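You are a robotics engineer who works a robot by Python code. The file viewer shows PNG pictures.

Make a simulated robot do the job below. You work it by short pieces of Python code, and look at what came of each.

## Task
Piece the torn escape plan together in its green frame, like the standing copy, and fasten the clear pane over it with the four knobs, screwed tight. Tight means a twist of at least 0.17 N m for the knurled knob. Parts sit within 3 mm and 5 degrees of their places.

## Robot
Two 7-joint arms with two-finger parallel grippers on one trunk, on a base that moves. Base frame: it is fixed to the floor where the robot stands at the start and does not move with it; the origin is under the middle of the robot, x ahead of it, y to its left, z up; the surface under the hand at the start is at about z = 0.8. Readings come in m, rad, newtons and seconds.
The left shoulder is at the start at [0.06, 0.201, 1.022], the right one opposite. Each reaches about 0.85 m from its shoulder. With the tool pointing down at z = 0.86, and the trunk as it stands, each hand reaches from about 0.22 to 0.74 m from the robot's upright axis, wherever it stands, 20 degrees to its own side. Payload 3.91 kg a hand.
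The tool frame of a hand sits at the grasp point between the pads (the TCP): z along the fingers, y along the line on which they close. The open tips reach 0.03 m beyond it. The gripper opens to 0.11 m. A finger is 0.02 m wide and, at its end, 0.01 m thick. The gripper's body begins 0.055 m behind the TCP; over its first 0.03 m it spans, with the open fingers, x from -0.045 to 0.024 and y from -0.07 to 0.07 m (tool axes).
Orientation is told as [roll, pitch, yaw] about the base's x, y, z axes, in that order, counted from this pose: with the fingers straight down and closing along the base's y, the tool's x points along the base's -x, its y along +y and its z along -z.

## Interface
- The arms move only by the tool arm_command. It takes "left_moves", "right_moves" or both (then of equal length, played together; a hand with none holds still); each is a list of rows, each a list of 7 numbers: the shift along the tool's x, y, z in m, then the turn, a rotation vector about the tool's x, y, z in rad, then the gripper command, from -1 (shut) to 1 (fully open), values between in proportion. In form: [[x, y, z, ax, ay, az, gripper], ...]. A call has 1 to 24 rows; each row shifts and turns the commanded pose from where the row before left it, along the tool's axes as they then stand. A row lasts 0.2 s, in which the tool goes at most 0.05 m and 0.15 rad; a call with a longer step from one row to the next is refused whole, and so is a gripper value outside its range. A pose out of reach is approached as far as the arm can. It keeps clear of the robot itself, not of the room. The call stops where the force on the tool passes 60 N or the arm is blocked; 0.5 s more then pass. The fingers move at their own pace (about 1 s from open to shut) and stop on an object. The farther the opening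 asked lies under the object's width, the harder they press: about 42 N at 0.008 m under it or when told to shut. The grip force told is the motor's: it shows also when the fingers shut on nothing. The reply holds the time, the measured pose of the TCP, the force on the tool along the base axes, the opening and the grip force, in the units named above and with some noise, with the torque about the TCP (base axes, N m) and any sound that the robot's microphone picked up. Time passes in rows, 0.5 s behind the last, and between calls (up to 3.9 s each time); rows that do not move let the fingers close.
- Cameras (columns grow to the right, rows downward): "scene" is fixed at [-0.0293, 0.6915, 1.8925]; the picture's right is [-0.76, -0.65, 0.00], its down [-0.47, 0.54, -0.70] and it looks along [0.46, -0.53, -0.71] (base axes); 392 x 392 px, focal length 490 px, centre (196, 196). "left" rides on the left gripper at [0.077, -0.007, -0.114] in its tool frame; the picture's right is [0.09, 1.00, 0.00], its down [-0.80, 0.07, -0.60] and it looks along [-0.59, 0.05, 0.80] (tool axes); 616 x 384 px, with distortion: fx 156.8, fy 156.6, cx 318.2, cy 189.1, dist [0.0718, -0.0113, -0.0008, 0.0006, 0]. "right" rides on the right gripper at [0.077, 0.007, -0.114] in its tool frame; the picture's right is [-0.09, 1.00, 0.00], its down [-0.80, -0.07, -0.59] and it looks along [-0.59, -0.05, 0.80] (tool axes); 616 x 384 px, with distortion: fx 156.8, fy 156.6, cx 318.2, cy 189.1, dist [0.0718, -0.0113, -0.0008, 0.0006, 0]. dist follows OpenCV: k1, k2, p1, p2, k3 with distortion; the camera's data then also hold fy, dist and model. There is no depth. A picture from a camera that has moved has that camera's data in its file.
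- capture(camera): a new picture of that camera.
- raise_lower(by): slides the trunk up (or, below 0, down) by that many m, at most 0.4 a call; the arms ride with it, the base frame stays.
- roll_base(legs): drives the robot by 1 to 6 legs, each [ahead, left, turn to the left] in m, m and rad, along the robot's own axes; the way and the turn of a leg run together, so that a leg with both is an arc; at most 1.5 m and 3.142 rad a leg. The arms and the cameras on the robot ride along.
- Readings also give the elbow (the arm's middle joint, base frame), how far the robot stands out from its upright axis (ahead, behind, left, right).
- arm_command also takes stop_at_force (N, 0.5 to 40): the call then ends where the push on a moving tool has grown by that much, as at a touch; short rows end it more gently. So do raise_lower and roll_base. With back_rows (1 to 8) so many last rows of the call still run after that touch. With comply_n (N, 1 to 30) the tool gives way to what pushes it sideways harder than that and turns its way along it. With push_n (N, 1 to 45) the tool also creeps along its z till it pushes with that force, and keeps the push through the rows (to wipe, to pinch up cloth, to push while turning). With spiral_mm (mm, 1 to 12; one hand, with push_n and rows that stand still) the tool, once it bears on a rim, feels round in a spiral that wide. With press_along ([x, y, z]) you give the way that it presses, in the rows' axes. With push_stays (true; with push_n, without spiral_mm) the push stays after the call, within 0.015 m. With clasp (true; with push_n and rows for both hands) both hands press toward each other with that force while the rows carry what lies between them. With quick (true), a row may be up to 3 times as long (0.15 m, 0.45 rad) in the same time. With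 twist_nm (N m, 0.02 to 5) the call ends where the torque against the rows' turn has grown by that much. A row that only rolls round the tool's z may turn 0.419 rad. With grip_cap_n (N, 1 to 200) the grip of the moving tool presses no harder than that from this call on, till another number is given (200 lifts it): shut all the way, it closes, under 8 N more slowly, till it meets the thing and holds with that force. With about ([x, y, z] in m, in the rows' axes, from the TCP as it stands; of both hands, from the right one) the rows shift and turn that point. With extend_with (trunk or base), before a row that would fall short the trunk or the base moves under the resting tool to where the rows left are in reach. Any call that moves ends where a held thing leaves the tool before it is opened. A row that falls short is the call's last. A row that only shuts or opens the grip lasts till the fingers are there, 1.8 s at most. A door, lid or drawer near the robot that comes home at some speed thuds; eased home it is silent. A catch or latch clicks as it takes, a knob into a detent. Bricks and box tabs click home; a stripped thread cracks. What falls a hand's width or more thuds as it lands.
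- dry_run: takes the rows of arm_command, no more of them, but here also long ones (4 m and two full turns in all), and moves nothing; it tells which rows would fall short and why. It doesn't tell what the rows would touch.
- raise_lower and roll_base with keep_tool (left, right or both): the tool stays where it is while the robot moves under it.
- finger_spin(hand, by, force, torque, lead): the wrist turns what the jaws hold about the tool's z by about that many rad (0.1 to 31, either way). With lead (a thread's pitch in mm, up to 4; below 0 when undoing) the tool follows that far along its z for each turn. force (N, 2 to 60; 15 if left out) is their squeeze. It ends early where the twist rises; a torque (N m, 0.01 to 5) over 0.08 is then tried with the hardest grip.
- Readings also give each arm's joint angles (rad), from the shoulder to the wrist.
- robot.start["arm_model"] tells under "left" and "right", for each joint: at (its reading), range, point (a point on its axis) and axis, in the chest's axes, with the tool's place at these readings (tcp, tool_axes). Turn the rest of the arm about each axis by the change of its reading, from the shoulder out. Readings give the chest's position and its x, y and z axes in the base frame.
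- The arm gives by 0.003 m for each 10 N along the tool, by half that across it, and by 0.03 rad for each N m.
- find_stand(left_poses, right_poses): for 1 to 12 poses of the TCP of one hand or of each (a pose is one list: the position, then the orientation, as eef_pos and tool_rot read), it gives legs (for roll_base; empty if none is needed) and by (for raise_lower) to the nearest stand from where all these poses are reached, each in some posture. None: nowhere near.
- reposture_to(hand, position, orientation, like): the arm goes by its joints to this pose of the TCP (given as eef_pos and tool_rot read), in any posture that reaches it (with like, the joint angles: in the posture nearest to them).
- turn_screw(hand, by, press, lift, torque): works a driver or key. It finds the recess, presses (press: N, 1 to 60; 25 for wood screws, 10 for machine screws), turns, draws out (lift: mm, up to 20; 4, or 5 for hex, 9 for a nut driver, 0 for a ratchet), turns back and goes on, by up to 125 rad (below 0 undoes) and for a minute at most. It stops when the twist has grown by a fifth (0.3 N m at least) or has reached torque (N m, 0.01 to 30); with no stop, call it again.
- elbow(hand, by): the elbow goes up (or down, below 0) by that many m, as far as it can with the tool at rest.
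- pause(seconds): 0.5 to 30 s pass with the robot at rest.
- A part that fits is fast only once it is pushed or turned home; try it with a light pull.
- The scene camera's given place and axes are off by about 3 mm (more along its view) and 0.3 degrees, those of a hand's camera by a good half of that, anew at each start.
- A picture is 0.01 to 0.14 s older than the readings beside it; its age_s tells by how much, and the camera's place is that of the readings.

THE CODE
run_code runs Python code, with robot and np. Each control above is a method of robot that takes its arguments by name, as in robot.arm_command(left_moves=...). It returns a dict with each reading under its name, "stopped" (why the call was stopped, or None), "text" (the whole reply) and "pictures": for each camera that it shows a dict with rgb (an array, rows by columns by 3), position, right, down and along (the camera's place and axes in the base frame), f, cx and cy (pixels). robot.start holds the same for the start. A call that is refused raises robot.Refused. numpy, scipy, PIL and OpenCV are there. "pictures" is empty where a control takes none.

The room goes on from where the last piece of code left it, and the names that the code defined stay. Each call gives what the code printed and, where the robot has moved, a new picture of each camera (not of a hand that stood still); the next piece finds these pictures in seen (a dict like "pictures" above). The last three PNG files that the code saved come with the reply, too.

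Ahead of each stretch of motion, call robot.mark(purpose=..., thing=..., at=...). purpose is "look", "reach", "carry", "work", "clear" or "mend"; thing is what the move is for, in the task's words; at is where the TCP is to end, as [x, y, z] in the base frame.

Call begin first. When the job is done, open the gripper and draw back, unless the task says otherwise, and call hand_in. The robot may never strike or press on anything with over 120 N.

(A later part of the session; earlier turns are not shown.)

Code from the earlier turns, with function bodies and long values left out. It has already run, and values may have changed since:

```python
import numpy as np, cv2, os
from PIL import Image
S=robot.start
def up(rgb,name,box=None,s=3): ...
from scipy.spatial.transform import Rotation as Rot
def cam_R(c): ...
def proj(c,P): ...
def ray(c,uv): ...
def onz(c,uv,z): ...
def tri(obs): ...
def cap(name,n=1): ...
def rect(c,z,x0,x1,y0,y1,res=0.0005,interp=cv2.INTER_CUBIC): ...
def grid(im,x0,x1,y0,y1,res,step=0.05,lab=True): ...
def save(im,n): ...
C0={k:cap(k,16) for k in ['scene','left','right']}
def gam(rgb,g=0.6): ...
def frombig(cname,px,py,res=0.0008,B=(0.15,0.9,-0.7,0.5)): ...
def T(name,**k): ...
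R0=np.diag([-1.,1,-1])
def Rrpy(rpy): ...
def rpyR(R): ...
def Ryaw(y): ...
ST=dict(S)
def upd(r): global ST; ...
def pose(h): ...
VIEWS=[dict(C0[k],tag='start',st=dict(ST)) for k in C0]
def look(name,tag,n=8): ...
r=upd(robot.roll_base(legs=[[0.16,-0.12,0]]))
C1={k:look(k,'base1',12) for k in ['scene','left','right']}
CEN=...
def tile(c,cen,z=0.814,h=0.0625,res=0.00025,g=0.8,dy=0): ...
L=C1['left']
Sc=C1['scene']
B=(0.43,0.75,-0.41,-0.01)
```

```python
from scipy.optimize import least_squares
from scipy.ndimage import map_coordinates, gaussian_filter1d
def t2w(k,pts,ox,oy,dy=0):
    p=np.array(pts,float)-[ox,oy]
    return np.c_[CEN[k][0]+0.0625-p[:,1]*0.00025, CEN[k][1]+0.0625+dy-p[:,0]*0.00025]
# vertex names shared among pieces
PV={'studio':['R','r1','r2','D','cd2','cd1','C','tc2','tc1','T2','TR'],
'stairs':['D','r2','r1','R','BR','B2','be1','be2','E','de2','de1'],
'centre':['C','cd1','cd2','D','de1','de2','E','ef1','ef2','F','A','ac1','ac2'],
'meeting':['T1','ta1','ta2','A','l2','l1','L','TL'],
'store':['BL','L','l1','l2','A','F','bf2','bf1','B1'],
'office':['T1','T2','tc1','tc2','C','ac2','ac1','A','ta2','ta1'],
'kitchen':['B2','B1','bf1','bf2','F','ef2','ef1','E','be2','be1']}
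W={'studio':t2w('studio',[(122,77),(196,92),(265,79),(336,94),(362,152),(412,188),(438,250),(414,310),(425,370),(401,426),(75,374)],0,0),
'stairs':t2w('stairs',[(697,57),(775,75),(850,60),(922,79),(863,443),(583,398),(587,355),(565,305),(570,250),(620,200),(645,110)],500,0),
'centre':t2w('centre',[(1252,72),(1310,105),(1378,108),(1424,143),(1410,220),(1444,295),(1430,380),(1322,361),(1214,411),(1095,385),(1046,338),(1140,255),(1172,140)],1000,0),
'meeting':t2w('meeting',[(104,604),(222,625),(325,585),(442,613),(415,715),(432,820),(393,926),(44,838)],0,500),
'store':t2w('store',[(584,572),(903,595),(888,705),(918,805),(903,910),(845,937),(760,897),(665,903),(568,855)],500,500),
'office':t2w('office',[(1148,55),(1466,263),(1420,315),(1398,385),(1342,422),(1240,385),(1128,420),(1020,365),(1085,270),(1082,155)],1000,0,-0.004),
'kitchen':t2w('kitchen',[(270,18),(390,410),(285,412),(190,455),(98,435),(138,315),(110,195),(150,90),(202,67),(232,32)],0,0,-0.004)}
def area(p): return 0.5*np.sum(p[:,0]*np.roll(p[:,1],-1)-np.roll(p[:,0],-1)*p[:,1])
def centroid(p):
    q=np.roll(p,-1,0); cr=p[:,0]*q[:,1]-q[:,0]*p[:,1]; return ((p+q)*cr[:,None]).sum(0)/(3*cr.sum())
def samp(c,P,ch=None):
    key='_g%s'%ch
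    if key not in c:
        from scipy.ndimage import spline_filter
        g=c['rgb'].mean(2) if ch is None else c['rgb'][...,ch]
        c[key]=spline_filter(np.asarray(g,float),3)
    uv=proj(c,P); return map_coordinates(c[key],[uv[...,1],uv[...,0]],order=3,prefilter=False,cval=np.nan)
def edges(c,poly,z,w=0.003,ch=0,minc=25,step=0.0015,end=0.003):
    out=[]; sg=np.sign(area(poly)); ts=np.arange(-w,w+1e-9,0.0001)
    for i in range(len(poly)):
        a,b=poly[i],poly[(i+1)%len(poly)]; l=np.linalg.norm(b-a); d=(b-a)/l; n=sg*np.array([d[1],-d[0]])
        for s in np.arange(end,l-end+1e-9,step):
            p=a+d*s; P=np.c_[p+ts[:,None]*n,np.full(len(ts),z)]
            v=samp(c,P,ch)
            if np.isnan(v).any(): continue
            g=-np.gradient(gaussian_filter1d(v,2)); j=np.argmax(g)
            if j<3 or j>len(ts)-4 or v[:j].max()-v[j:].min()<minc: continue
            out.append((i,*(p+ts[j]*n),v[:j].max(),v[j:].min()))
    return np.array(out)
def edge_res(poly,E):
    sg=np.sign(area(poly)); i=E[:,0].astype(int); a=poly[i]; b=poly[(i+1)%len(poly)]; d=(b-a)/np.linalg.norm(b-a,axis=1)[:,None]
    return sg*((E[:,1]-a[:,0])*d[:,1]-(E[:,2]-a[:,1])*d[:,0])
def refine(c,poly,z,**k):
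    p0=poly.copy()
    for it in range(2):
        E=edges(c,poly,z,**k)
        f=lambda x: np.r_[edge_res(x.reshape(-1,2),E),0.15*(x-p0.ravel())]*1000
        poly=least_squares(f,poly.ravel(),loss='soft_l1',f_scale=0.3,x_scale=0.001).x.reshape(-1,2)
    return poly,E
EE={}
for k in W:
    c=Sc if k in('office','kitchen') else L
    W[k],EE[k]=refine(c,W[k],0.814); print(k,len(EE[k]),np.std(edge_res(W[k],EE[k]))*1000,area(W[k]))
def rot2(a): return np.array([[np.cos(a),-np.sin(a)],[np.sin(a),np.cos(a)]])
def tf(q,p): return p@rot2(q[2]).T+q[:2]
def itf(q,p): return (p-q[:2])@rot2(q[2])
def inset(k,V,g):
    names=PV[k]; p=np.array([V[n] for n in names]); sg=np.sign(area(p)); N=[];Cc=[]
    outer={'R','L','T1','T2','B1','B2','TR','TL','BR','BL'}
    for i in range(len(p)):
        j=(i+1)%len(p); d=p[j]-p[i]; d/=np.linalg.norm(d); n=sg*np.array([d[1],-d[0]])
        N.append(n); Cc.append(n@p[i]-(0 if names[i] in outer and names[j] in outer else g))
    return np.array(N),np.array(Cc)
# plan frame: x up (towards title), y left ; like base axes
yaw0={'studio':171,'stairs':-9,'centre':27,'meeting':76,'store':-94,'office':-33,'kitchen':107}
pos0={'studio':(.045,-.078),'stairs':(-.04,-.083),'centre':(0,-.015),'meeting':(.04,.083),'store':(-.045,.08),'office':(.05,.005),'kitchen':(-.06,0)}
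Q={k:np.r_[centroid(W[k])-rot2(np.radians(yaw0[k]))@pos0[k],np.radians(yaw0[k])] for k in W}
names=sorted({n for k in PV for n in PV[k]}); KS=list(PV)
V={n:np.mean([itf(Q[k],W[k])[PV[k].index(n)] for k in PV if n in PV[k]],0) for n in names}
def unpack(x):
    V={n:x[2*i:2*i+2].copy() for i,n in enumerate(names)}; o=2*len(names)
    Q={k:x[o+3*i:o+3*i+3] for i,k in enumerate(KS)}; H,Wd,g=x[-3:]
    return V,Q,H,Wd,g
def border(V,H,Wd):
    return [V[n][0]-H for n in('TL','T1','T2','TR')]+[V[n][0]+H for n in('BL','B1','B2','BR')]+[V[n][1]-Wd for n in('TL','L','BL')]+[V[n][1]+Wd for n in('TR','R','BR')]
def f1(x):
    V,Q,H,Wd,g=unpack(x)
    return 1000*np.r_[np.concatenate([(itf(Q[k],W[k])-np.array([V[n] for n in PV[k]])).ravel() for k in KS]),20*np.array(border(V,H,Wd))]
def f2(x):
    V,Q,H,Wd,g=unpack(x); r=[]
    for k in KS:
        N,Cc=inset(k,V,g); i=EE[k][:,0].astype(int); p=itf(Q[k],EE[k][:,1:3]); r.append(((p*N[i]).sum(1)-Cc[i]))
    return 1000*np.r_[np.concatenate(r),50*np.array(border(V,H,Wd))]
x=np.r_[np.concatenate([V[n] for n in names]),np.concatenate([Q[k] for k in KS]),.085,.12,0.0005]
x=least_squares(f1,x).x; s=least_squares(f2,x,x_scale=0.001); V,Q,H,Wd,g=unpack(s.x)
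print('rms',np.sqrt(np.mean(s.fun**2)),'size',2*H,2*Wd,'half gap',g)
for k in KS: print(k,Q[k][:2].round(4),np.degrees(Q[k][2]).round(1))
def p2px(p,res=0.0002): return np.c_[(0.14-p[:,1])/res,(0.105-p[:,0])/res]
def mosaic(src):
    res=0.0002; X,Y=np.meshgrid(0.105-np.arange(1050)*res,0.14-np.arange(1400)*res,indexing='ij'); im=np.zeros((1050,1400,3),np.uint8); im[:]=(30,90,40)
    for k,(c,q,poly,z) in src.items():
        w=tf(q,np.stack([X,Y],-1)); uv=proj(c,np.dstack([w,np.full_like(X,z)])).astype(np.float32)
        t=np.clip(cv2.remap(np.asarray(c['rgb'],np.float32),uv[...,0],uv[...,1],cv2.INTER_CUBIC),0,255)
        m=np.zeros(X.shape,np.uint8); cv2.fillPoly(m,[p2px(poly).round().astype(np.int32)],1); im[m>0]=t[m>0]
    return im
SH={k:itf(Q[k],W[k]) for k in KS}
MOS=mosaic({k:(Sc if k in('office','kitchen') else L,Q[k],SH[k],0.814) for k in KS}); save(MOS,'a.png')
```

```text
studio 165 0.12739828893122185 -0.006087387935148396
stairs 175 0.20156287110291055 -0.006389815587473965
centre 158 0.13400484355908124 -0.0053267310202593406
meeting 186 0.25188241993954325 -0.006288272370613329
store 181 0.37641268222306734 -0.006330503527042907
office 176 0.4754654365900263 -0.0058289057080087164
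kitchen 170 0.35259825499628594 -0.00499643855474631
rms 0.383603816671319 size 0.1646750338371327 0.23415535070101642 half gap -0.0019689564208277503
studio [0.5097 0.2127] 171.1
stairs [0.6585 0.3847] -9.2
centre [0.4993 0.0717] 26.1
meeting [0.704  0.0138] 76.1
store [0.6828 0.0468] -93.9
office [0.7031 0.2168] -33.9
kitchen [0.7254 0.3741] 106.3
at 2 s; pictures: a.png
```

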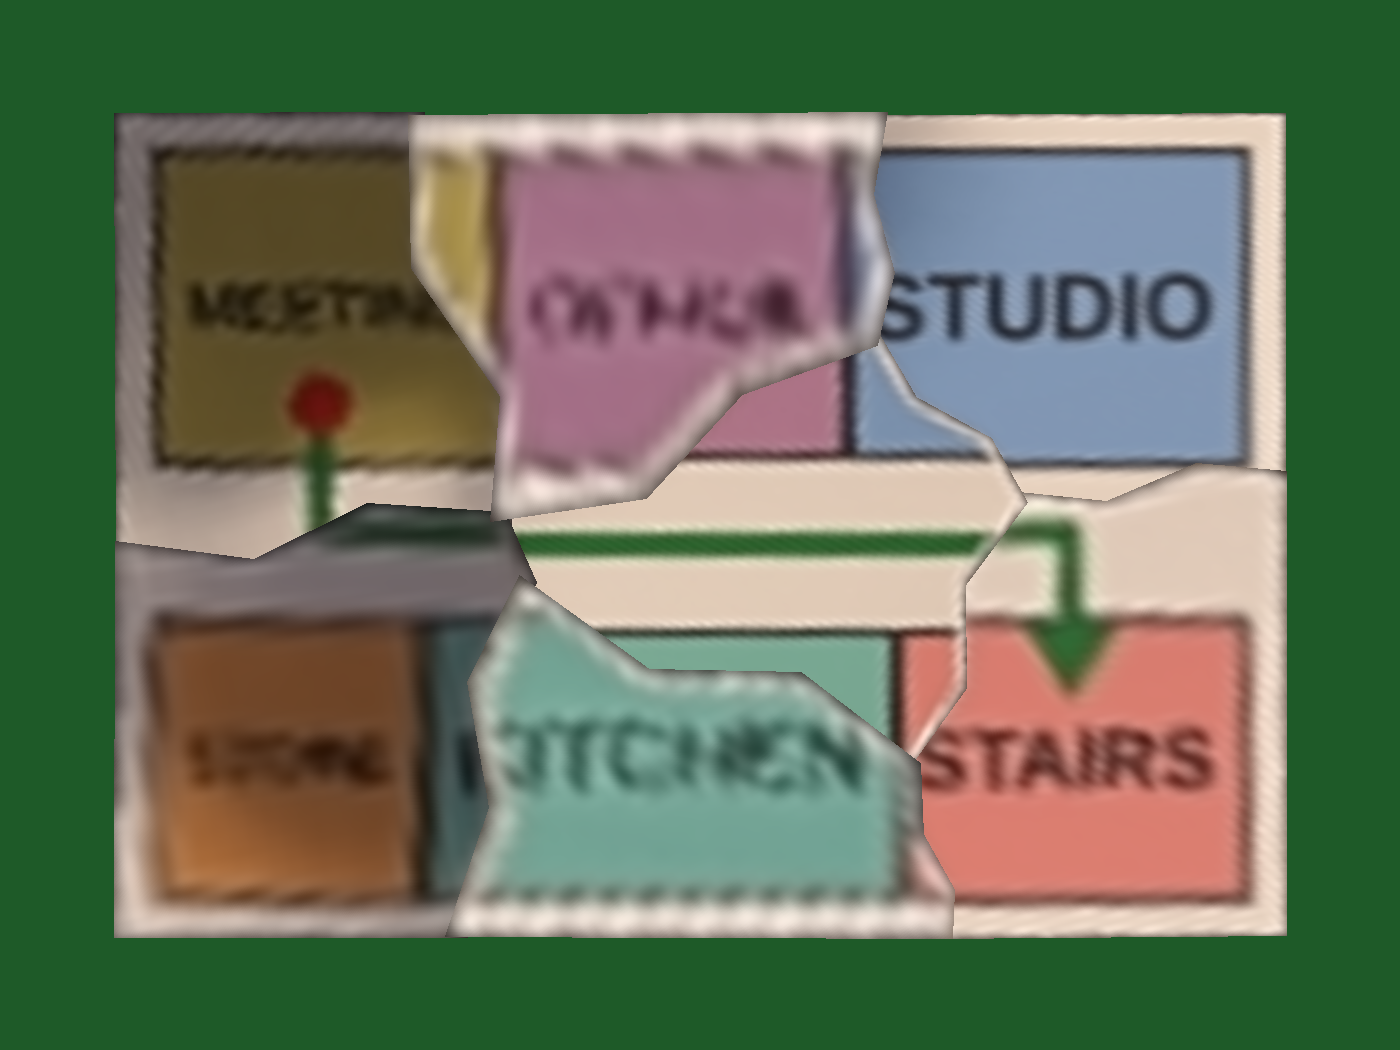

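```python
xs=s.x.copy()
def f3(x): return np.r_[f2(x),1e5*(x[-3]-0.085),1e5*(x[-2]-0.12)]
s=least_squares(f3,xs,x_scale=0.001); V,Q,H,Wd,g=unpack(s.x)
print('rms',np.sqrt(np.mean(s.fun**2)),'size',2*H,2*Wd,'half gap',g)
SH={k:itf(Q[k],W[k]) for k in KS}
MOS=mosaic({k:(Sc if k in('office','kitchen') else L,Q[k],SH[k],0.814) for k in KS})
def dense(p,st=0.0003):
    P=[];N=[];sg=np.sign(area(p))
    for i in range(len(p)):
        a,b=p[i],p[(i+1)%len(p)]; l=np.linalg.norm(b-a); d=(b-a)/l
        for t in np.arange(0,l,st): P.append(a+d*t); N.append(sg*np.array([d[1],-d[0]]))
    return np.array(P),np.array(N)
def grasp_eval(P,N,c,th,off,hw=0.009):
    u=np.array([-np.sin(th),np.cos(th)]); t=np.array([np.cos(th),np.sin(th)])  # th = hand yaw, u closing dir
    a=(P-c)@u; b=(P-c)@t-off; m=np.where(abs(b)<=hw)[0]
    if len(m)<4: return None
    i=m[np.argmax(a[m])]; j=m[np.argmin(a[m])]
    ni=N[i] if abs(b[i])>hw-0.0005 else u; nj=N[j] if abs(b[j])>hw-0.0005 else -u
    d=P[i]-P[j]; d/=np.linalg.norm(d)
    ang=np.degrees(max(np.arccos(min(1,ni@d)),np.arccos(min(1,-nj@d))))
    fl=[np.ptp(b[m][a[m]>a[i]-0.0008]),np.ptp(b[m][a[m]<a[j]+0.0008])]
    return dict(ang=ang,w=a[i]-a[j],mid=c+u*(a[i]+a[j])/2+t*off,fl=fl,com=abs(d[0]*(c-P[j])[1]-d[1]*(c-P[j])[0]),u=u,t=t)
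GC={}
for k in KS:
    P,N=dense(SH[k]); c=centroid(SH[k]); res=[]
    for th in range(0,180,2):
        for off in np.arange(-0.024,0.0241,0.001):
            gs=[grasp_eval(P,N,c,np.radians(th),off+e) for e in(-0.0015,0,0.0015)]
            if any(q is None for q in gs) or gs[1]['w']>0.099: continue
            q=gs[1]; sc=max(a['ang'] for a in gs)+q['com']*600-400*min(q['fl'])-300*sum(q['fl'])
            res.append((sc,th,off,q))
    res.sort(key=lambda a:a[0]); best=[]
    for r_ in res:
        if all(min(abs(r_[1]-b[1]),180-abs(r_[1]-b[1]))>14 for b in best): best.append(r_)
        if len(best)==4: break
    GC[k]=best; print(k,c.round(4))
    for n,(sc,th,off,q) in enumerate(best):
        print('   %.1f th %d off %.3f ang %.1f w %.4f com %.4f'%(sc,th,off,q['ang'],q['w'],q['com']),np.round(q['fl'],4),q['mid'].round(4))
im=MOS.copy()
for k in KS:
    for n,(sc,th,off,q) in enumerate(GC[k][:3]):
        col=[(255,0,0),(0,0,255),(255,255,0)][n]
        e=[q['mid']+sg*q['u']*q['w']/2 for sg in(1,-1)]
        cv2.polylines(im,[p2px(np.array(e)).astype(np.int32)],False,col,1)
        for p in e: cv2.polylines(im,[p2px(np.array([p-q['t']*.01,p+q['t']*.01])).astype(np.int32)],False,col,2)
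save(im,'a.png')
```

```text
rms 0.4787929941809513 size 0.16998890195323998 0.24000320581838233 half gap -0.00037637881518597327
studio [ 0.0479 -0.0799]
   -12.2 th 88 off 0.004 ang 2.6 w 0.0809 com 0.0048 [0.0177 0.0177] [ 0.0444 -0.0757]
   -1.8 th 0 off -0.013 ang 2.1 w 0.0856 com 0.0055 [0.0042 0.0177] [ 0.0349 -0.0771]
   0.1 th 36 off 0.004 ang 0.8 w 0.0967 com 0.0053 [0.0096 0.0015] [ 0.0545 -0.0821]
   5.9 th 56 off -0.018 ang 0.5 w 0.0963 com 0.0124 [0.0027 0.0017] [ 0.0417 -0.0974]
stairs [-0.041 -0.085]
   -10.6 th 178 off -0.017 ang 2.2 w 0.0678 com 0.0082 [0.0177 0.0177] [-0.0241 -0.0866]
   -4.0 th 88 off -0.022 ang 3.8 w 0.0947 com 0.0141 [0.0177 0.0169] [-0.0375 -0.1072]
   12.7 th 156 off 0.019 ang 0.2 w 0.0873 com 0.0253 [0.0019 0.0043] [-0.0609 -0.0829]
   12.7 th 138 off 0.005 ang 13.0 w 0.0989 com 0.0016 [0.0013 0.0038] [-0.0485 -0.0859]
centre [-0.0044 -0.018 ]
   -3.0 th 140 off -0.005 ang 4.1 w 0.0774 com 0.0038 [0.0058 0.0177] [-0.0054 -0.027 ]
   -0.0 th 110 off -0.011 ang 1.4 w 0.0881 com 0.0055 [0.0015 0.0125] [-0.007  -0.0306]
   1.4 th 56 off 0.011 ang 1.6 w 0.0864 com 0.0087 [0.0127 0.0023] [ 0.0044 -0.0106]
   2.5 th 30 off 0.024 ang 1.7 w 0.0881 com 0.0160 [0.0079 0.0142] [ 0.0131 -0.0003]
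meeting [0.0383 0.0847]
   -11.2 th 0 off -0.016 ang 0.4 w 0.0800 com 0.0074 [0.0177 0.0176] [0.0223 0.08  ]
   -5.6 th 88 off 0.012 ang 3.7 w 0.0933 com 0.0045 [0.0109 0.0177] [0.0383 0.0967]
   3.9 th 114 off 0.018 ang 3.1 w 0.0966 com 0.0109 [0.0178 0.0019] [0.0387 0.1046]
   5.3 th 34 off -0.023 ang 1.7 w 0.0864 com 0.0150 [0.0016 0.0176] [0.0134 0.0804]
store [-0.0429  0.0802]
   -9.3 th 88 off -0.019 ang 2.1 w 0.0867 com 0.0101 [0.0177 0.0177] [-0.0415  0.0611]
   4.2 th 4 off -0.003 ang 5.7 w 0.0781 com 0.0119 [0.0108 0.0078] [-0.046   0.0818]
   8.9 th 104 off -0.024 ang 1.0 w 0.0889 com 0.0204 [0.0037 0.0057] [-0.0402  0.0561]
   13.7 th 168 off 0.019 ang 11.9 w 0.0804 com 0.0101 [0.0059 0.0035] [-0.0618  0.0826]
office [0.0525 0.0117]
   -4.6 th 2 off 0.005 ang 2.4 w 0.0965 com 0.0013 [0.0115 0.0063] [0.0576 0.0097]
   1.0 th 92 off -0.002 ang 6.5 w 0.0778 com 0.0069 [0.0063 0.0177] [0.0465 0.0095]
   10.0 th 32 off 0.004 ang 9.4 w 0.0966 com 0.0086 [0.0159 0.0011] [0.0616 0.0047]
   11.3 th 122 off 0.016 ang 0.1 w 0.0902 com 0.0226 [0.0043 0.0016] [0.05  0.029]
kitchen [-0.0578  0.0035]
   4.0 th 90 off -0.004 ang 19.5 w 0.0535 com 0.0035 [0.0177 0.0177] [-0.0584 -0.0005]
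   9.9 th 2 off 0.004 ang 19.3 w 0.0884 com 0.0046 [0.0178 0.0112] [-0.0537  0.0001]
   19.9 th 44 off 0.009 ang 17.2 w 0.0882 com 0.0053 [0.001  0.0023] [-0.0576  0.0162]
   21.2 th 166 off 0.019 ang 12.7 w 0.0976 com 0.0220 [0.0035 0.0102] [-0.0787 -0.0018]
at 2 s; pictures: a.png
```

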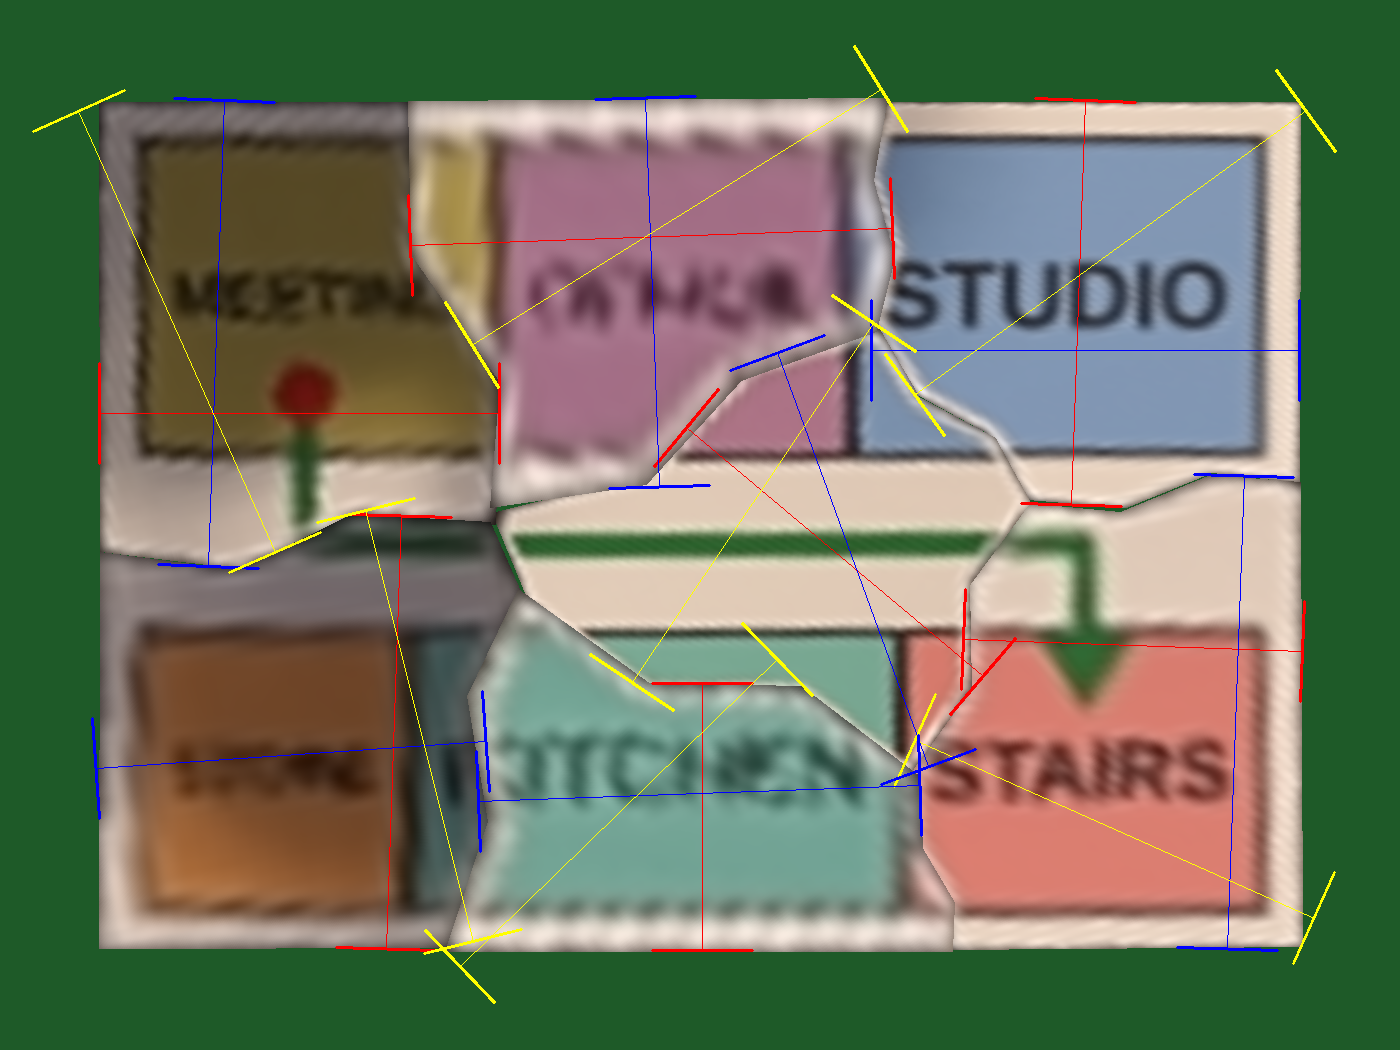

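```python
from scipy.spatial.transform import Slerp
def gval(w): return float(np.clip(w/0.055-1,-1,1))
def rows_from(p,R,poses,grips):
    rows=[]
    for (q,Rn),g in zip(poses,grips):
        rows.append([*map(float,R.T@(q-p)),*map(float,Rot.from_matrix(R.T@Rn).as_rotvec()),float(g)]); p,R=q,Rn
    return rows
def ease(n,a=0.25):
    t=(np.arange(n)+0.5)/n; v=np.minimum(1,np.minimum(t,1-t)/a*0.8+0.2); return np.cumsum(v)/v.sum()
def bez(P,t):
    P=[np.asarray(p,float)[None] for p in P]; t=t[:,None]
    while len(P)>1: P=[a*(1-t)+b*t for a,b in zip(P[:-1],P[1:])]
    return P[0]
def path(p0,R0_,p1,R1,via=(),n=None,vmax=0.04,wmax=0.14,rspan=(0,1),rv=None,a=0.25):
    c=bez([p0,*via,p1],np.linspace(0,1,400)); s=np.r_[0,np.cumsum(np.linalg.norm(np.diff(c,axis=0),axis=1))]+np.linspace(0,1e-9,400)
    if rv is None: rv=Rot.from_matrix(R1@R0_.T).as_rotvec()
    ns=[n] if n else range(1,80)
    for n in ns:
        e=ease(n,a); er=np.clip((e-rspan[0])/(rspan[1]-rspan[0]),0,1)
        if np.diff(np.r_[0,e]).max()*s[-1]<=vmax and np.diff(np.r_[0,er]).max()*np.linalg.norm(rv)<=wmax: break
    return [(np.array([np.interp(x*s[-1],s,c[:,i]) for i in range(3)]),Rot.from_rotvec(rv*y).as_matrix()@R0_) for x,y in zip(e,er)]
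GR={'left':1.0,'right':1.0}
def mk(h,p1,R1,g=None,hold=0,start=None,**k):
    p,R=start or pose(h); ps=path(p,R,np.array(p1,float),R1,**k); ps+= [ps[-1]]*hold
    if g is not None: GR[h]=g
    return rows_from(p,R,ps,[GR[h]]*len(ps))
def show(h,r=None):
    print(h,'t',ST['clock'],'pos',ST[h+'_eef_pos'],'rot',ST[h+'_tool_rot'],'F',ST[h+'_contact_force'],'T',ST[h+'_wrist_torque'],'w',ST[h+'_grip_width'],'gf',ST[h+'_gripper_force'],'q',ST[h+'_joint angles'],'stopped',ST['stopped'])
def run(left=None,right=None,**k):
    n=max(len(left or []),len(right or []))
    for i in range(0,n,24):
        a={}
        for h,rw in(('left',left),('right',right)):
            if rw: a[h+'_moves']=(rw+[[0]*6+[rw[-1][6]]]*(n-len(rw)))[i:i+24]
        r=upd(robot.arm_command(**a,**k))
        if r['stopped']: break
    if left: show('left')
    if right: show('right')
    return r
# grasps in the plan frame: hand yaw, lateral offset
GP={'studio':(-92,0.003),'stairs':(0,0.016),'store':(88,-0.018),'meeting':(0,-0.015),'office':(90,-0.001),'kitchen':(-90,0.006),'centre':(-40,0.005)}
def grasp(k):
    P,N=dense(SH[k]); q=grasp_eval(P,N,centroid(SH[k]),np.radians(GP[k][0]),GP[k][1])
    return tf(Q[k],q['mid']),Q[k][2]+np.radians(GP[k][0]),q
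for k in KS:
    m,y,q=grasp(k); print(k,m.round(4),round(np.degrees(y),1),round(q['w'],4),round(q['ang'],1),q['mid'].round(4))
m,y,q=grasp('studio')
tgt=[m[0],m[1],0.885]
lr=mk('left',tgt,Ryaw(y),via=[[m[0],m[1],1.0]]); rr=mk('right',[0.56,-0.57,1.02],Ryaw(0),n=len(lr))
print(len(lr),robot.dry_run(left_moves=lr,right_moves=rr)['text'])
robot.mark(purpose='reach',thing='STUDIO piece of the escape plan',at=tgt)
r=run(lr,rr); print(tgt,y)
c=look('left','pre_studio'); look('right','park')
print(c['position'],c['right'],c['down'],c['along'])
up(c['rgb'],'a.png',(150,0,500,215),4)
```

```text
studio [0.4806 0.298 ] 79.3 0.0812 5.5 [ 0.0443 -0.0827]
stairs [0.6228 0.3061] -9.3 0.0678 2.1 [-0.025  -0.0863]
centre [0.5059 0.0458] -14.0 0.0774 4.1 [-0.0054 -0.027 ]
meeting [0.6343 0.0528] 76.3 0.08 1.1 [0.0233 0.08  ]
store [0.7444 0.082 ] -5.9 0.0867 2.1 [-0.0414  0.0621]
office [0.7449 0.2015] 56.1 0.0782 21.3 [0.0461 0.0107]
kitchen [0.7435 0.3215] 16.2 0.0535 19.6 [-0.0584 -0.0025]
13 every row is in reach
left t 5.7 pos [0.4803, 0.3, 0.8874] rot [0.004, -0.005, 1.385] F [-0.8, 0.6, 0.8] T [0.01, -0.03, -0.01] w 0.11 gf 0.1 q [0.237, 0.22, -0.421, 2.023, -0.295, 0.726, 0.953] stopped None
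right t 5.7 pos [0.5581, -0.5685, 1.0217] rot [0.002, 0.004, 0.004] F [-0.5, 0.9, 0.3] T [0.01, -0.01, 0.01] w 0.1101 gf 0.0 q [0.333, 0.211, -0.127, 1.532, -0.3, 1.257, -0.393] stopped None
[np.float64(0.48060723544215095), np.float64(0.29802664860946027), 0.885] 1.3838636909604256
[0.4722 0.2232 1.0015] [-0.9952  0.0978  0.0038] [0.0806 0.7977 0.5977] [ 0.0555  0.5951 -0.8017]
at 6 s; pictures: scene, right, left, a.png
```

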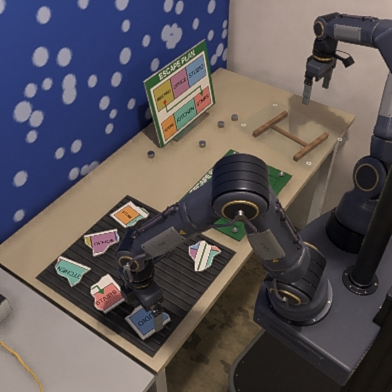

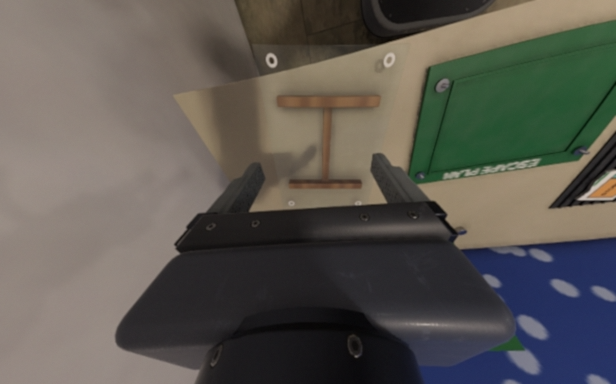

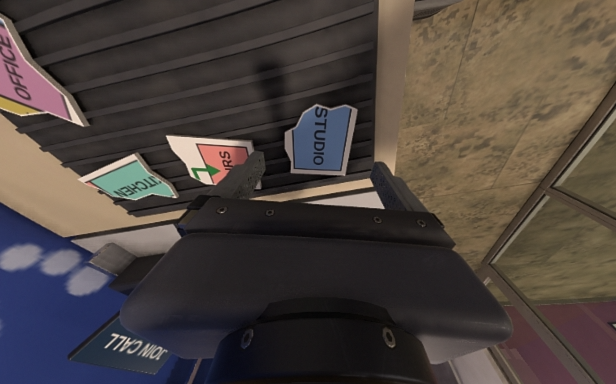

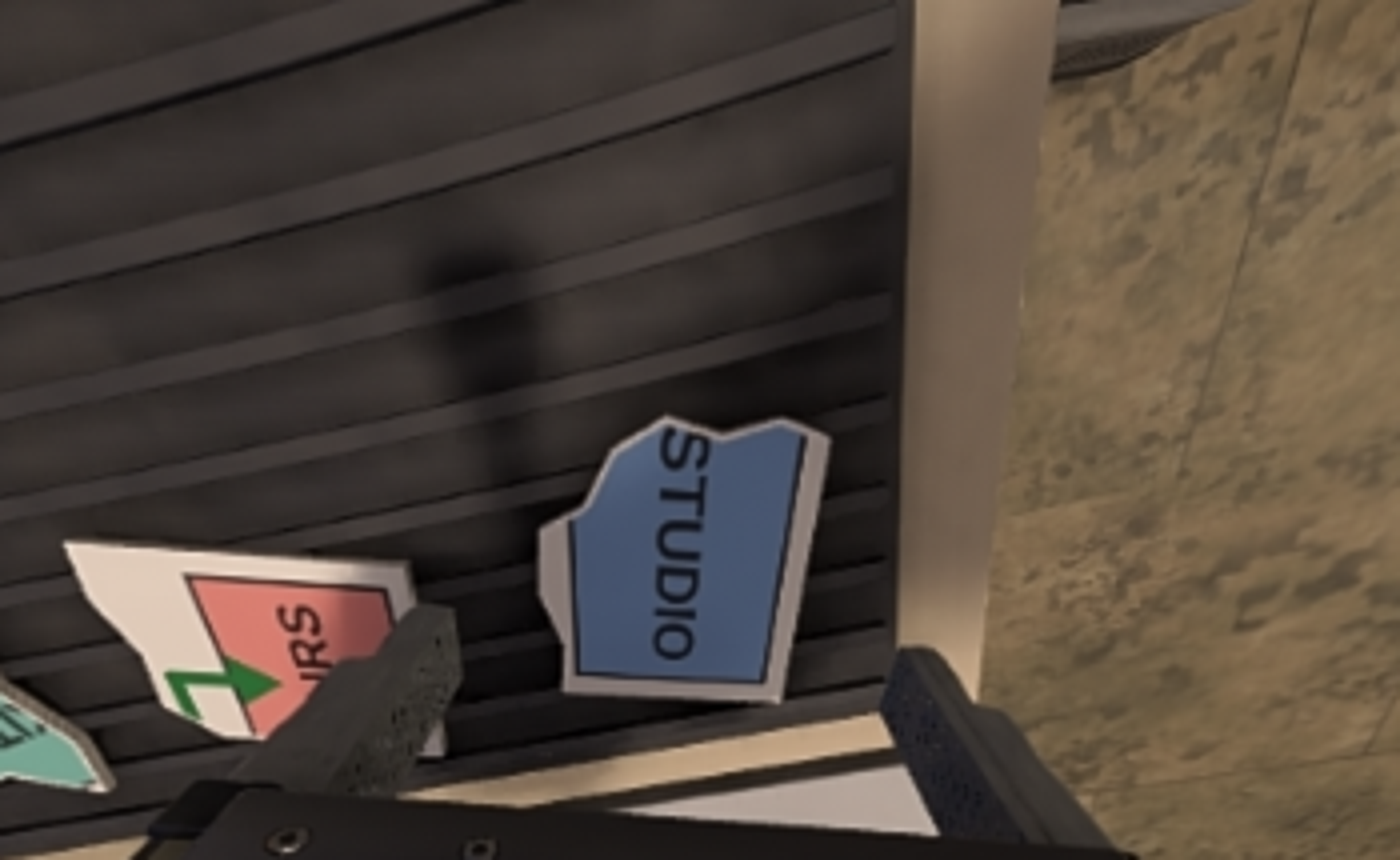

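```python
c=[v for v in VIEWS if v['tag']=='pre_studio'][0]
def crop(rgb,box,s,g=0.7): return np.array(Image.fromarray(gam(rgb,g).astype(np.uint8)).crop(box).resize((int((box[2]-box[0])*s),int((box[3]-box[1])*s)),Image.BICUBIC))
save(np.vstack([np.hstack([crop(c['rgb'],(215,140,285,200),10,0.55),crop(c['rgb'],(360,150,430,210),10,0.55)]),np.hstack([crop(c['rgb'],(115,145,185,205),10),crop(c['rgb'],(25,70,95,130),10)])]),'a.png')
def fitpose(c,k,q0,z,freez=False,mask=None,ws=(0.004,0.002),pr=True,**kw):
    q=np.array(q0,float)
    for w in ws:
        E=edges(c,tf(q,SH[k]),z,w=w,**kw)
        if mask is not None: E=E[mask(c,E,z)]
        uv=proj(c,np.c_[E[:,1:3],np.full(len(E),z)]); d=ray(c,uv)
        def f(x):
            zz=x[3] if freez else z; P=c['position']+d*((zz-c['position'][2])/d[:,2])[:,None]
            return 1000*edge_res(tf(x[:3],SH[k]),np.c_[E[:,0],P[:,:2]])
        s=least_squares(f,np.r_[q,z] if freez else q,loss='cauchy',f_scale=0.3,x_scale=0.001); q=s.x[:3]
        if freez: z=s.x[3]
    if pr: print(k,c['tag'],'n',len(E),'mad %.2f'%np.median(abs(s.fun)),'centroid',tf(q,centroid(SH[k])).round(4),'yaw %.2f'%np.degrees(q[2]),'z %.4f'%z)
    return q,z,E
def fingermask(c,E,z):
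    # true where the point is not hidden by the gripper
    uv=proj(c,np.c_[E[:,1:3],np.full(len(E),z)]); m=gmask(c)
    ok=(uv[:,0]>2)&(uv[:,0]<613)&(uv[:,1]>2)&(uv[:,1]<380)
    u=np.clip(uv.round().astype(int),0,[615,383]); return ok&(m[u[:,1],u[:,0]]==0)
def gmask(c):
    if '_m' in c: return c['_m']
    h=c['name']; st=c['st']; p=np.array(st[h+'_eef_pos']); R=Rrpy(st[h+'_tool_rot']); w=st[h+'_grip_width']/2
    m=np.zeros((384,616),np.uint8)
    for sg in(1,-1):
        pts=[[sx*hx,sg*(w+t),z] for sx in(1,-1) for z,hx,th in((0.031,0.006,0.009),(0.02,0.011,0.011),(-0.01,0.012,0.02),(-0.055,0.014,0.022)) for t in(0,th)]
        cv2.fillConvexPoly(m,cv2.convexHull(proj(c,p+np.array(pts)@R.T).round().astype(np.int32)),1)
    body=np.array([(198,193),(436,211),(458,245),(515,330),(400,384),(200,384),(115,320),(172,225)])
    if h=='right': body=np.array([(198,212),(436,199),(460,235),(520,325),(420,384),(195,384),(112,340),(172,245)])
    cv2.fillPoly(m,[body.astype(np.int32)],1); m=cv2.dilate(m,np.ones((5,5),np.uint8)); c['_m']=m; return m
LV=[v for v in VIEWS if v['name']=='left']
for z in(0.812,0.814,0.816):
    for k in('studio','stairs'):
        for v in LV: fitpose(v,k,Q[k],z,mask=fingermask)
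im=c['rgb'].copy(); im[...,0]+=60*gmask(c); up(np.clip(im,0,255),'b.png',(150,100,500,250),4)
p,R=pose('left')
for sg in(1,-1):
    print([proj(c,p+R@np.array([sx,sg*0.055,0.03])).round(1) for sx in(0.01,0.005,0,-0.005,-0.01)])
```

```text
studio start n 167 mad 0.32 centroid [0.4762 0.2954] yaw 171.18 z 0.8120
studio base1 n 168 mad 0.21 centroid [0.4763 0.2972] yaw 171.24 z 0.8120
studio pre_studio n 168 mad 0.36 centroid [0.4759 0.2977] yaw 171.25 z 0.8120
stairs start n 105 mad 0.28 centroid [0.6074 0.3092] yaw -9.25 z 0.8120
stairs base1 n 174 mad 0.22 centroid [0.6077 0.3113] yaw -9.23 z 0.8120
stairs pre_studio n 98 mad 0.22 centroid [0.6087 0.3117] yaw -8.87 z 0.8120
studio start n 167 mad 0.25 centroid [0.4758 0.2945] yaw 171.16 z 0.8140
studio base1 n 168 mad 0.09 centroid [0.4766 0.2957] yaw 171.29 z 0.8140
studio pre_studio n 168 mad 0.12 centroid [0.4761 0.2968] yaw 171.22 z 0.8140
stairs start n 104 mad 0.23 centroid [0.6062 0.3086] yaw -9.29 z 0.8140
stairs base1 n 174 mad 0.13 centroid [0.6072 0.31  ] yaw -9.25 z 0.8140
stairs pre_studio n 101 mad 0.21 centroid [0.6067 0.3112] yaw -8.86 z 0.8140
studio start n 167 mad 0.16 centroid [0.4752 0.2937] yaw 171.19 z 0.8160
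studio base1 n 168 mad 0.19 centroid [0.4769 0.2942] yaw 171.32 z 0.8160
studio pre_studio n 168 mad 0.33 centroid [0.4761 0.2957] yaw 171.46 z 0.8160
stairs start n 104 mad 0.19 centroid [0.605 0.308] yaw -9.37 z 0.8160
stairs base1 n 174 mad 0.23 centroid [0.6067 0.3085] yaw -9.28 z 0.8160
stairs pre_studio n 102 mad 0.21 centroid [0.6048 0.3107] yaw -8.95 z 0.8160
[array([372.8, 160.9]), array([371.3, 165.4]), array([369.9, 169.7]), array([368.5, 173.8]), array([367.2, 177.8])]
[array([261.2, 151.8]), array([261.9, 156.6]), array([262.6, 161.2]), array([263.2, 165.7]), array([263.8, 170. ])]
at 6 s; pictures: a.png, b.png
```

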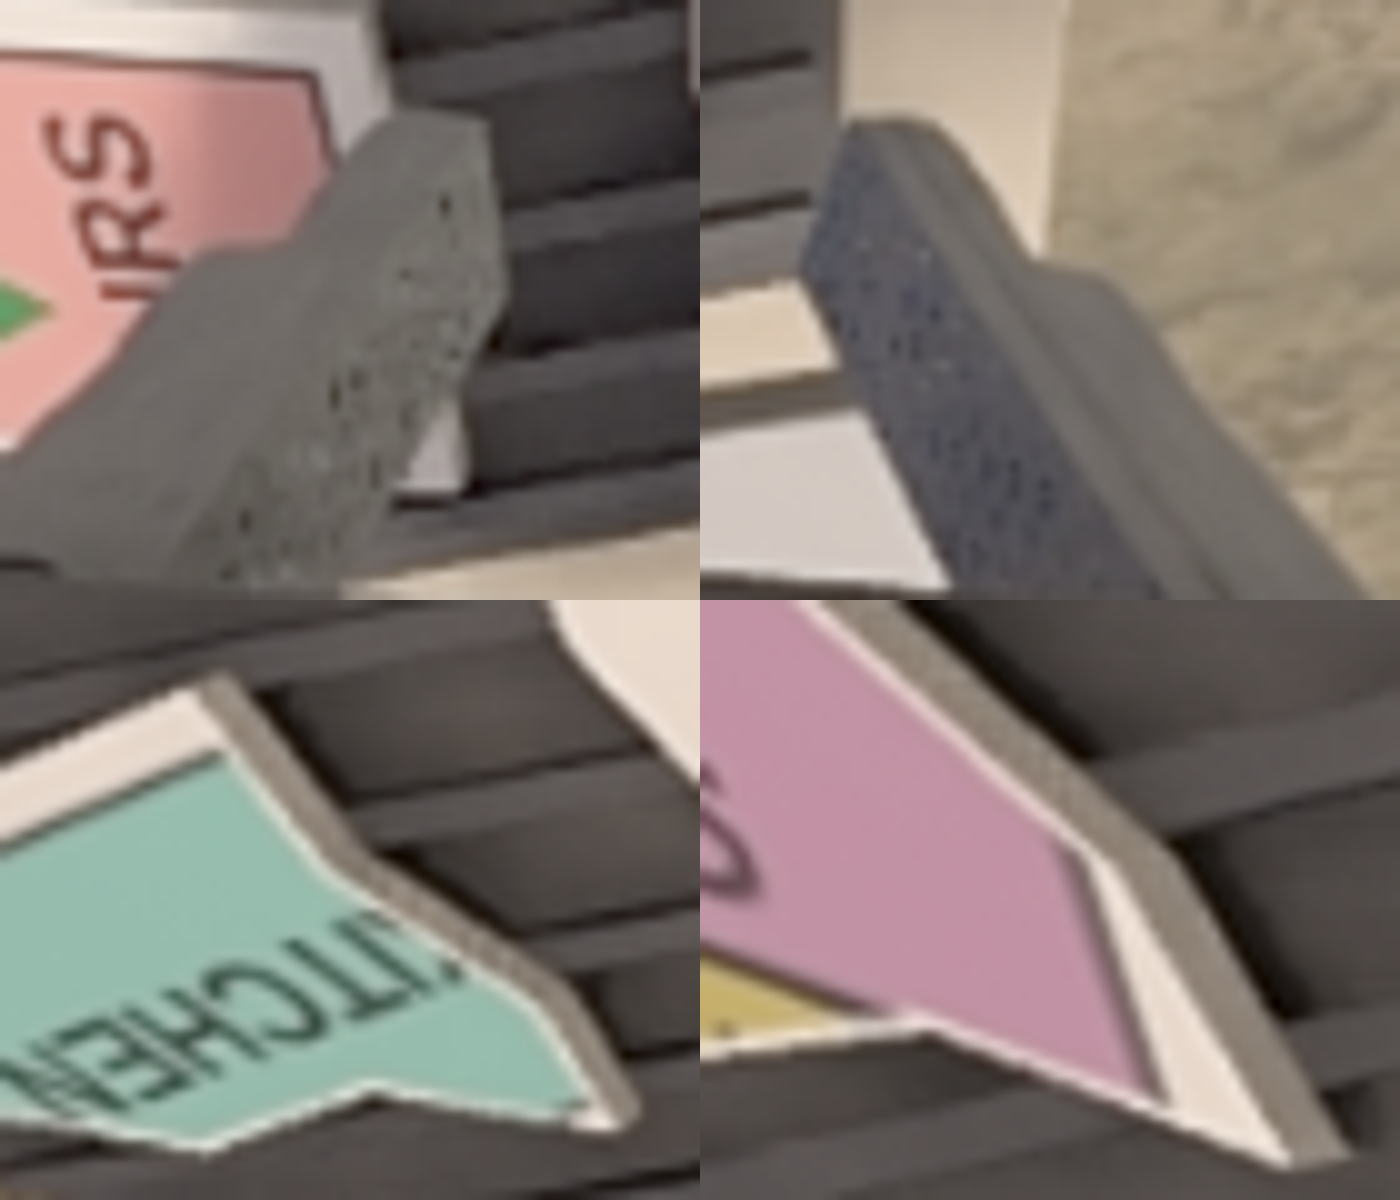

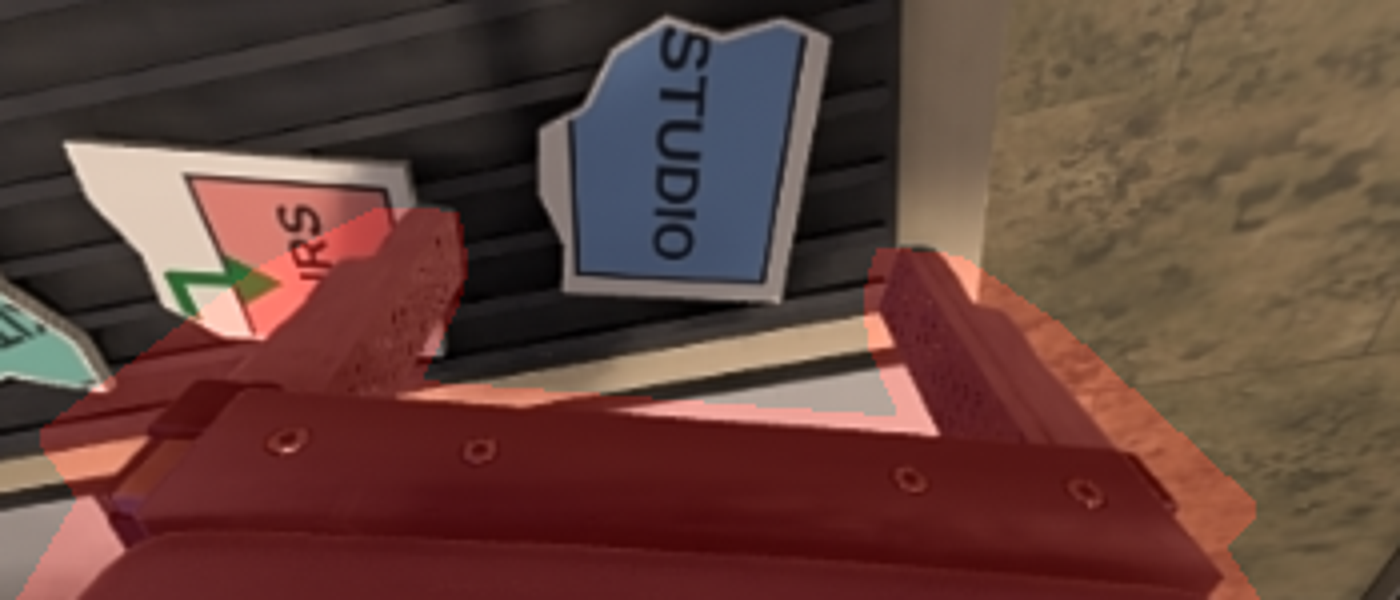

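```python
def thick(c,top,bot,z=0.814):
    P=onz(c,top,z); s=least_squares(lambda t:proj(c,P-[0,0,t[0]])-bot,[0.005]); return s.x,s.fun.round(1)
print(thick(c,np.array([25+59.0,70+56.5])-.5,np.array([25+65.2,70+55.7])-.5), thick(c,np.array([115+19.5,145+8.8])-.5,np.array([115+23,145+7.2])-.5))
for v in VIEWS:
    if 'raw' not in v: v['raw']=(np.array(v['position']),cam_R(v))
    if v['name']!='scene':
        h=v['name']; p=np.array(v['st'][h+'_eef_pos']); R=Rrpy(v['st'][h+'_tool_rot'])
        print(h,v['tag'],(R.T@(v['position']-p)).round(4),(cam_R(v)@R).round(4).ravel())
```

```text
(array([0.00559844]), array([-0.2, -0.6])) (array([0.00453862]), array([0. , 0.1]))
left start [ 0.078  -0.0071 -0.1132] [ 0.09    0.9959  0.001  -0.7999  0.0728 -0.5957 -0.5933  0.0529  0.8032]
right start [ 0.0773  0.0067 -0.1137] [-8.990e-02  9.960e-01  4.000e-04 -7.994e-01 -7.190e-02 -5.964e-01
 -5.939e-01 -5.390e-02  8.027e-01]
left base1 [ 0.0777 -0.0059 -0.1143] [ 0.0884  0.9961 -0.0015 -0.802   0.0703 -0.5932 -0.5909  0.0537  0.805 ]
right base1 [ 0.0764  0.0059 -0.1148] [-0.0868  0.9962 -0.0013 -0.8023 -0.0708 -0.5926 -0.5906 -0.0505  0.8054]
left pre_studio [ 0.0764 -0.0058 -0.1145] [ 8.770e-02  9.961e-01 -3.000e-04 -8.018e-01  7.050e-02 -5.934e-01
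 -5.911e-01  5.220e-02  8.049e-01]
right park [ 0.0761  0.0076 -0.1133] [-8.770e-02  9.962e-01 -3.000e-04 -8.009e-01 -7.070e-02 -5.946e-01
 -5.922e-01 -5.200e-02  8.040e-01]
at 6 s; pictures: none, as the robot has not moved
```

```python
def ortho(M):
    U,_,Vt=np.linalg.svd(M); return U@Vt
MT={'left':(np.array([0.077,-0.0066,-0.114]),ortho(np.array([[0.0885,0.9961,0],[-0.8012,0.0712,-0.5942],[-0.5919,0.0526,0.8043]]))),
    'right':(np.array([0.077,0.0066,-0.114]),ortho(np.array([[-0.0885,0.9961,0],[-0.8012,-0.0712,-0.5942],[-0.5919,-0.0526,0.8043]])))}
def toolof(v,h=None):
    h=h or v['name']; pc,Rc=v['raw'] if 'raw' in v else (v['position'],cam_R(v)); R=ortho(Rc).T@MT[h][1]; return pc-R@MT[h][0],R
CAL={'left':np.zeros(6),'right':np.zeros(6),'scene':np.zeros(6)}
def corrected(v,d,e=None):
    pc,Rc=v['raw']; Rc=ortho(Rc); d=d if e is None else d+e
    R2=Rot.from_rotvec(d[3:]).as_matrix().T@Rc
    return dict(v,position=pc+Rc.T@d[:3],right=R2[0],down=R2[1],along=R2[2])
def applycal():
    for v in VIEWS: v.update(corrected(v,CAL[v['name']]))
def look(name,tag,n=8):
    c=cap(name,n); c['tag']=tag; c['st']={k:v for k,v in ST.items() if k not in('pictures','arm_model')}
    c['raw']=(np.array(c['position']),cam_R(c)); c.update(corrected(c,CAL[name])); VIEWS.append(c); return c
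def pose(h): return toolof(robot.capture(camera=h)['pictures'][h],h)
def VW(tag,name='left'): return [v for v in VIEWS if v['tag']==tag and v['name']==name][-1]
print(toolof(r['pictures']['left'],'left')[0],toolof(VW('pre_studio'))[0],pose('left')[0],rpyR(pose('left')[1]),toolof(seen['left'],'left')[0])
def normals(p):
    d=np.roll(p,-1,0)-p; d/=np.linalg.norm(d,axis=1)[:,None]; return np.sign(area(p))*np.c_[d[:,1],-d[:,0]]
def obs_of(c,k,q,z,ws=(0.004,0.002),**kw):
    q,z,E=fitpose(c,k,q,z,mask=fingermask,pr=False,ws=ws,**kw)
    P=np.c_[E[:,1:3],np.full(len(E),z)]; i=E[:,0].astype(int); n=normals(tf(q,SH[k]))[i]; t=np.c_[-n[:,1],n[:,0]]
    uv=proj(c,P); Jn=(proj(c,P+np.c_[n,0*i]*1e-4)-uv)*1e4; Jt=(proj(c,P+np.c_[t,0*i]*1e-4)-uv)*1e4
    ppm=abs(Jn[:,0]*Jt[:,1]-Jn[:,1]*Jt[:,0])/np.linalg.norm(Jt,axis=1)  # px per m across the edge
    tc=c['position']-P; side=np.maximum(0,(tc[:,:2]*n).sum(1)/tc[:,2]*0.005*ppm)
    return dict(k=k,v=c,i=i,d=ray(c,uv)@cam_R(c).T,ppm=ppm,side=side,q=q,uv=uv)
OB=[]
for v in LV:
    for k in KS:
        E=np.c_[np.zeros(len(SH[k])),tf(Q[k],SH[k])]
        if fingermask(v,E,0.814).mean()<0.4: continue
        q0=Q[k]+([0,0.004,0] if k in('office','kitchen') else 0)
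        o=obs_of(v,k,q0,0.814); o['grp']='mat_'+k; OB.append(o); print(k,v['tag'],len(o['i']),tf(o['q'],centroid(SH[k])).round(4),np.degrees(o['q'][2]).round(2),'px/mm %.2f'%(o['ppm'].mean()/1000))
TIP={'left':([(0.01,-0.055,0.03),(-0.01,-0.055,0.03),(0.01,0.055,0.03),(-0.01,0.055,0.03)],[(263.2,151.7),(265.4,168.8),(374.3,161.5),(369.4,176.3)])}
SH0={k:SH[k].copy() for k in KS}
OUT={'R','L','T1','T2','B1','B2','TR','TL','BR','BL'}
TORN={k:np.array([not(PV[k][i] in OUT and PV[k][(i+1)%len(PV[k])] in OUT) for i in range(len(PV[k]))]) for k in KS}
def o_res(o,cam,q,z,sh,bias):
    d=o['d']@cam_R(cam); P=cam['position']+d*((z-cam['position'][2])/d[:,2])[:,None]
    r=edge_res(tf(q,sh),np.c_[o['i'],P[:,:2]])*o['ppm']
    r=r-np.where(TORN[o['k']][o['i']],bias[0],bias[1])-bias[2]*o['side']*np.exp(-o['side']**2/4)
    return r/(0.15+0.15*np.minimum(o['side'],1))*np.sqrt(np.minimum(1,o['ppm']*0.0015/4))
def BA():
    global BIAS,ZMAT
    grps=sorted({o['grp'] for o in OB}); x=[*CAL['left'],0.814,0.1,0.0,0.1]; ix={}
    for g_ in grps: ix[g_]=len(x); x+=list([o for o in OB if o['grp']==g_][-1]['q'])
    for k in KS: ix[k]=len(x); x+=list(SH[k].ravel())
    def f(x):
        r=[x[:3]/0.002,x[3:6]/0.003,x[7:10]/0.3]; cams={}
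        sh={k:x[ix[k]:ix[k]+SH[k].size].reshape(-1,2) for k in KS}
        for o in OB:
            if id(o['v']) not in cams: cams[id(o['v'])]=corrected(o['v'],x[:6])
            r.append(o_res(o,cams[id(o['v'])],x[ix[o['grp']]:ix[o['grp']]+3],x[6],sh[o['k']],x[7:10]))
        for k in KS: r.append((sh[k]-SH0[k]).ravel()/0.002)
        v=OB[0]['v']; p,R=toolof(v); r.append((proj(cams[id(v)],p+np.array(TIP['left'][0])@R.T)-TIP['left'][1]).ravel()/0.6)
        return np.concatenate(r)
    s=least_squares(f,np.array(x),loss='soft_l1',x_scale='jac',max_nfev=25); x=s.x
    sd=np.sqrt(np.diag(np.linalg.pinv(s.jac.T@s.jac)))
    print('cal',(x[:6]*1000).round(2),'+-',(sd[:6]*1000).round(2),'z %.4f +- %.4f'%(x[6],sd[6]),'bias',x[7:10].round(2),'rms',np.sqrt(np.mean(s.fun**2)).round(2))
    CAL['left']=x[:6].copy(); applycal(); BIAS=x[7:10].copy(); ZMAT=x[6]
    for k in KS:
        SH[k]=x[ix[k]:ix[k]+SH[k].size].reshape(-1,2).copy()
        if 'mat_'+k in ix: Q[k]=x[ix['mat_'+k]:ix['mat_'+k]+3].copy()
    for o in OB: o['q']=x[ix[o['grp']]:ix[o['grp']]+3].copy()
    print([(o['k'],o['v']['tag'],float(np.sqrt(np.mean(o_res(o,o['v'],o['q'],ZMAT,SH[o['k']],BIAS)**2)).round(2))) for o in OB])
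import time; t0=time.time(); BA(); print(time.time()-t0, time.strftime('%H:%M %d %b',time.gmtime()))
v=VW('pre_studio'); p,R=toolof(v); print((proj(v,p+np.array(TIP['left'][0])@R.T)-TIP['left'][1]).round(1))
print(grasp('studio'))
```

```text
Traceback (most recent call last):
  File "code12", line 20, in <module>
    print(toolof(r['pictures']['left'],'left')[0],toolof(VW('pre_studio'))[0],pose('left')[0],rpyR(pose('left')[1]),toolof(seen['left'],'left')[0])
                 ~~~~~~~~~~~~~^^^^^^^^
KeyError: 'left'
at 6 s; pictures: none, as the robot has not moved
```

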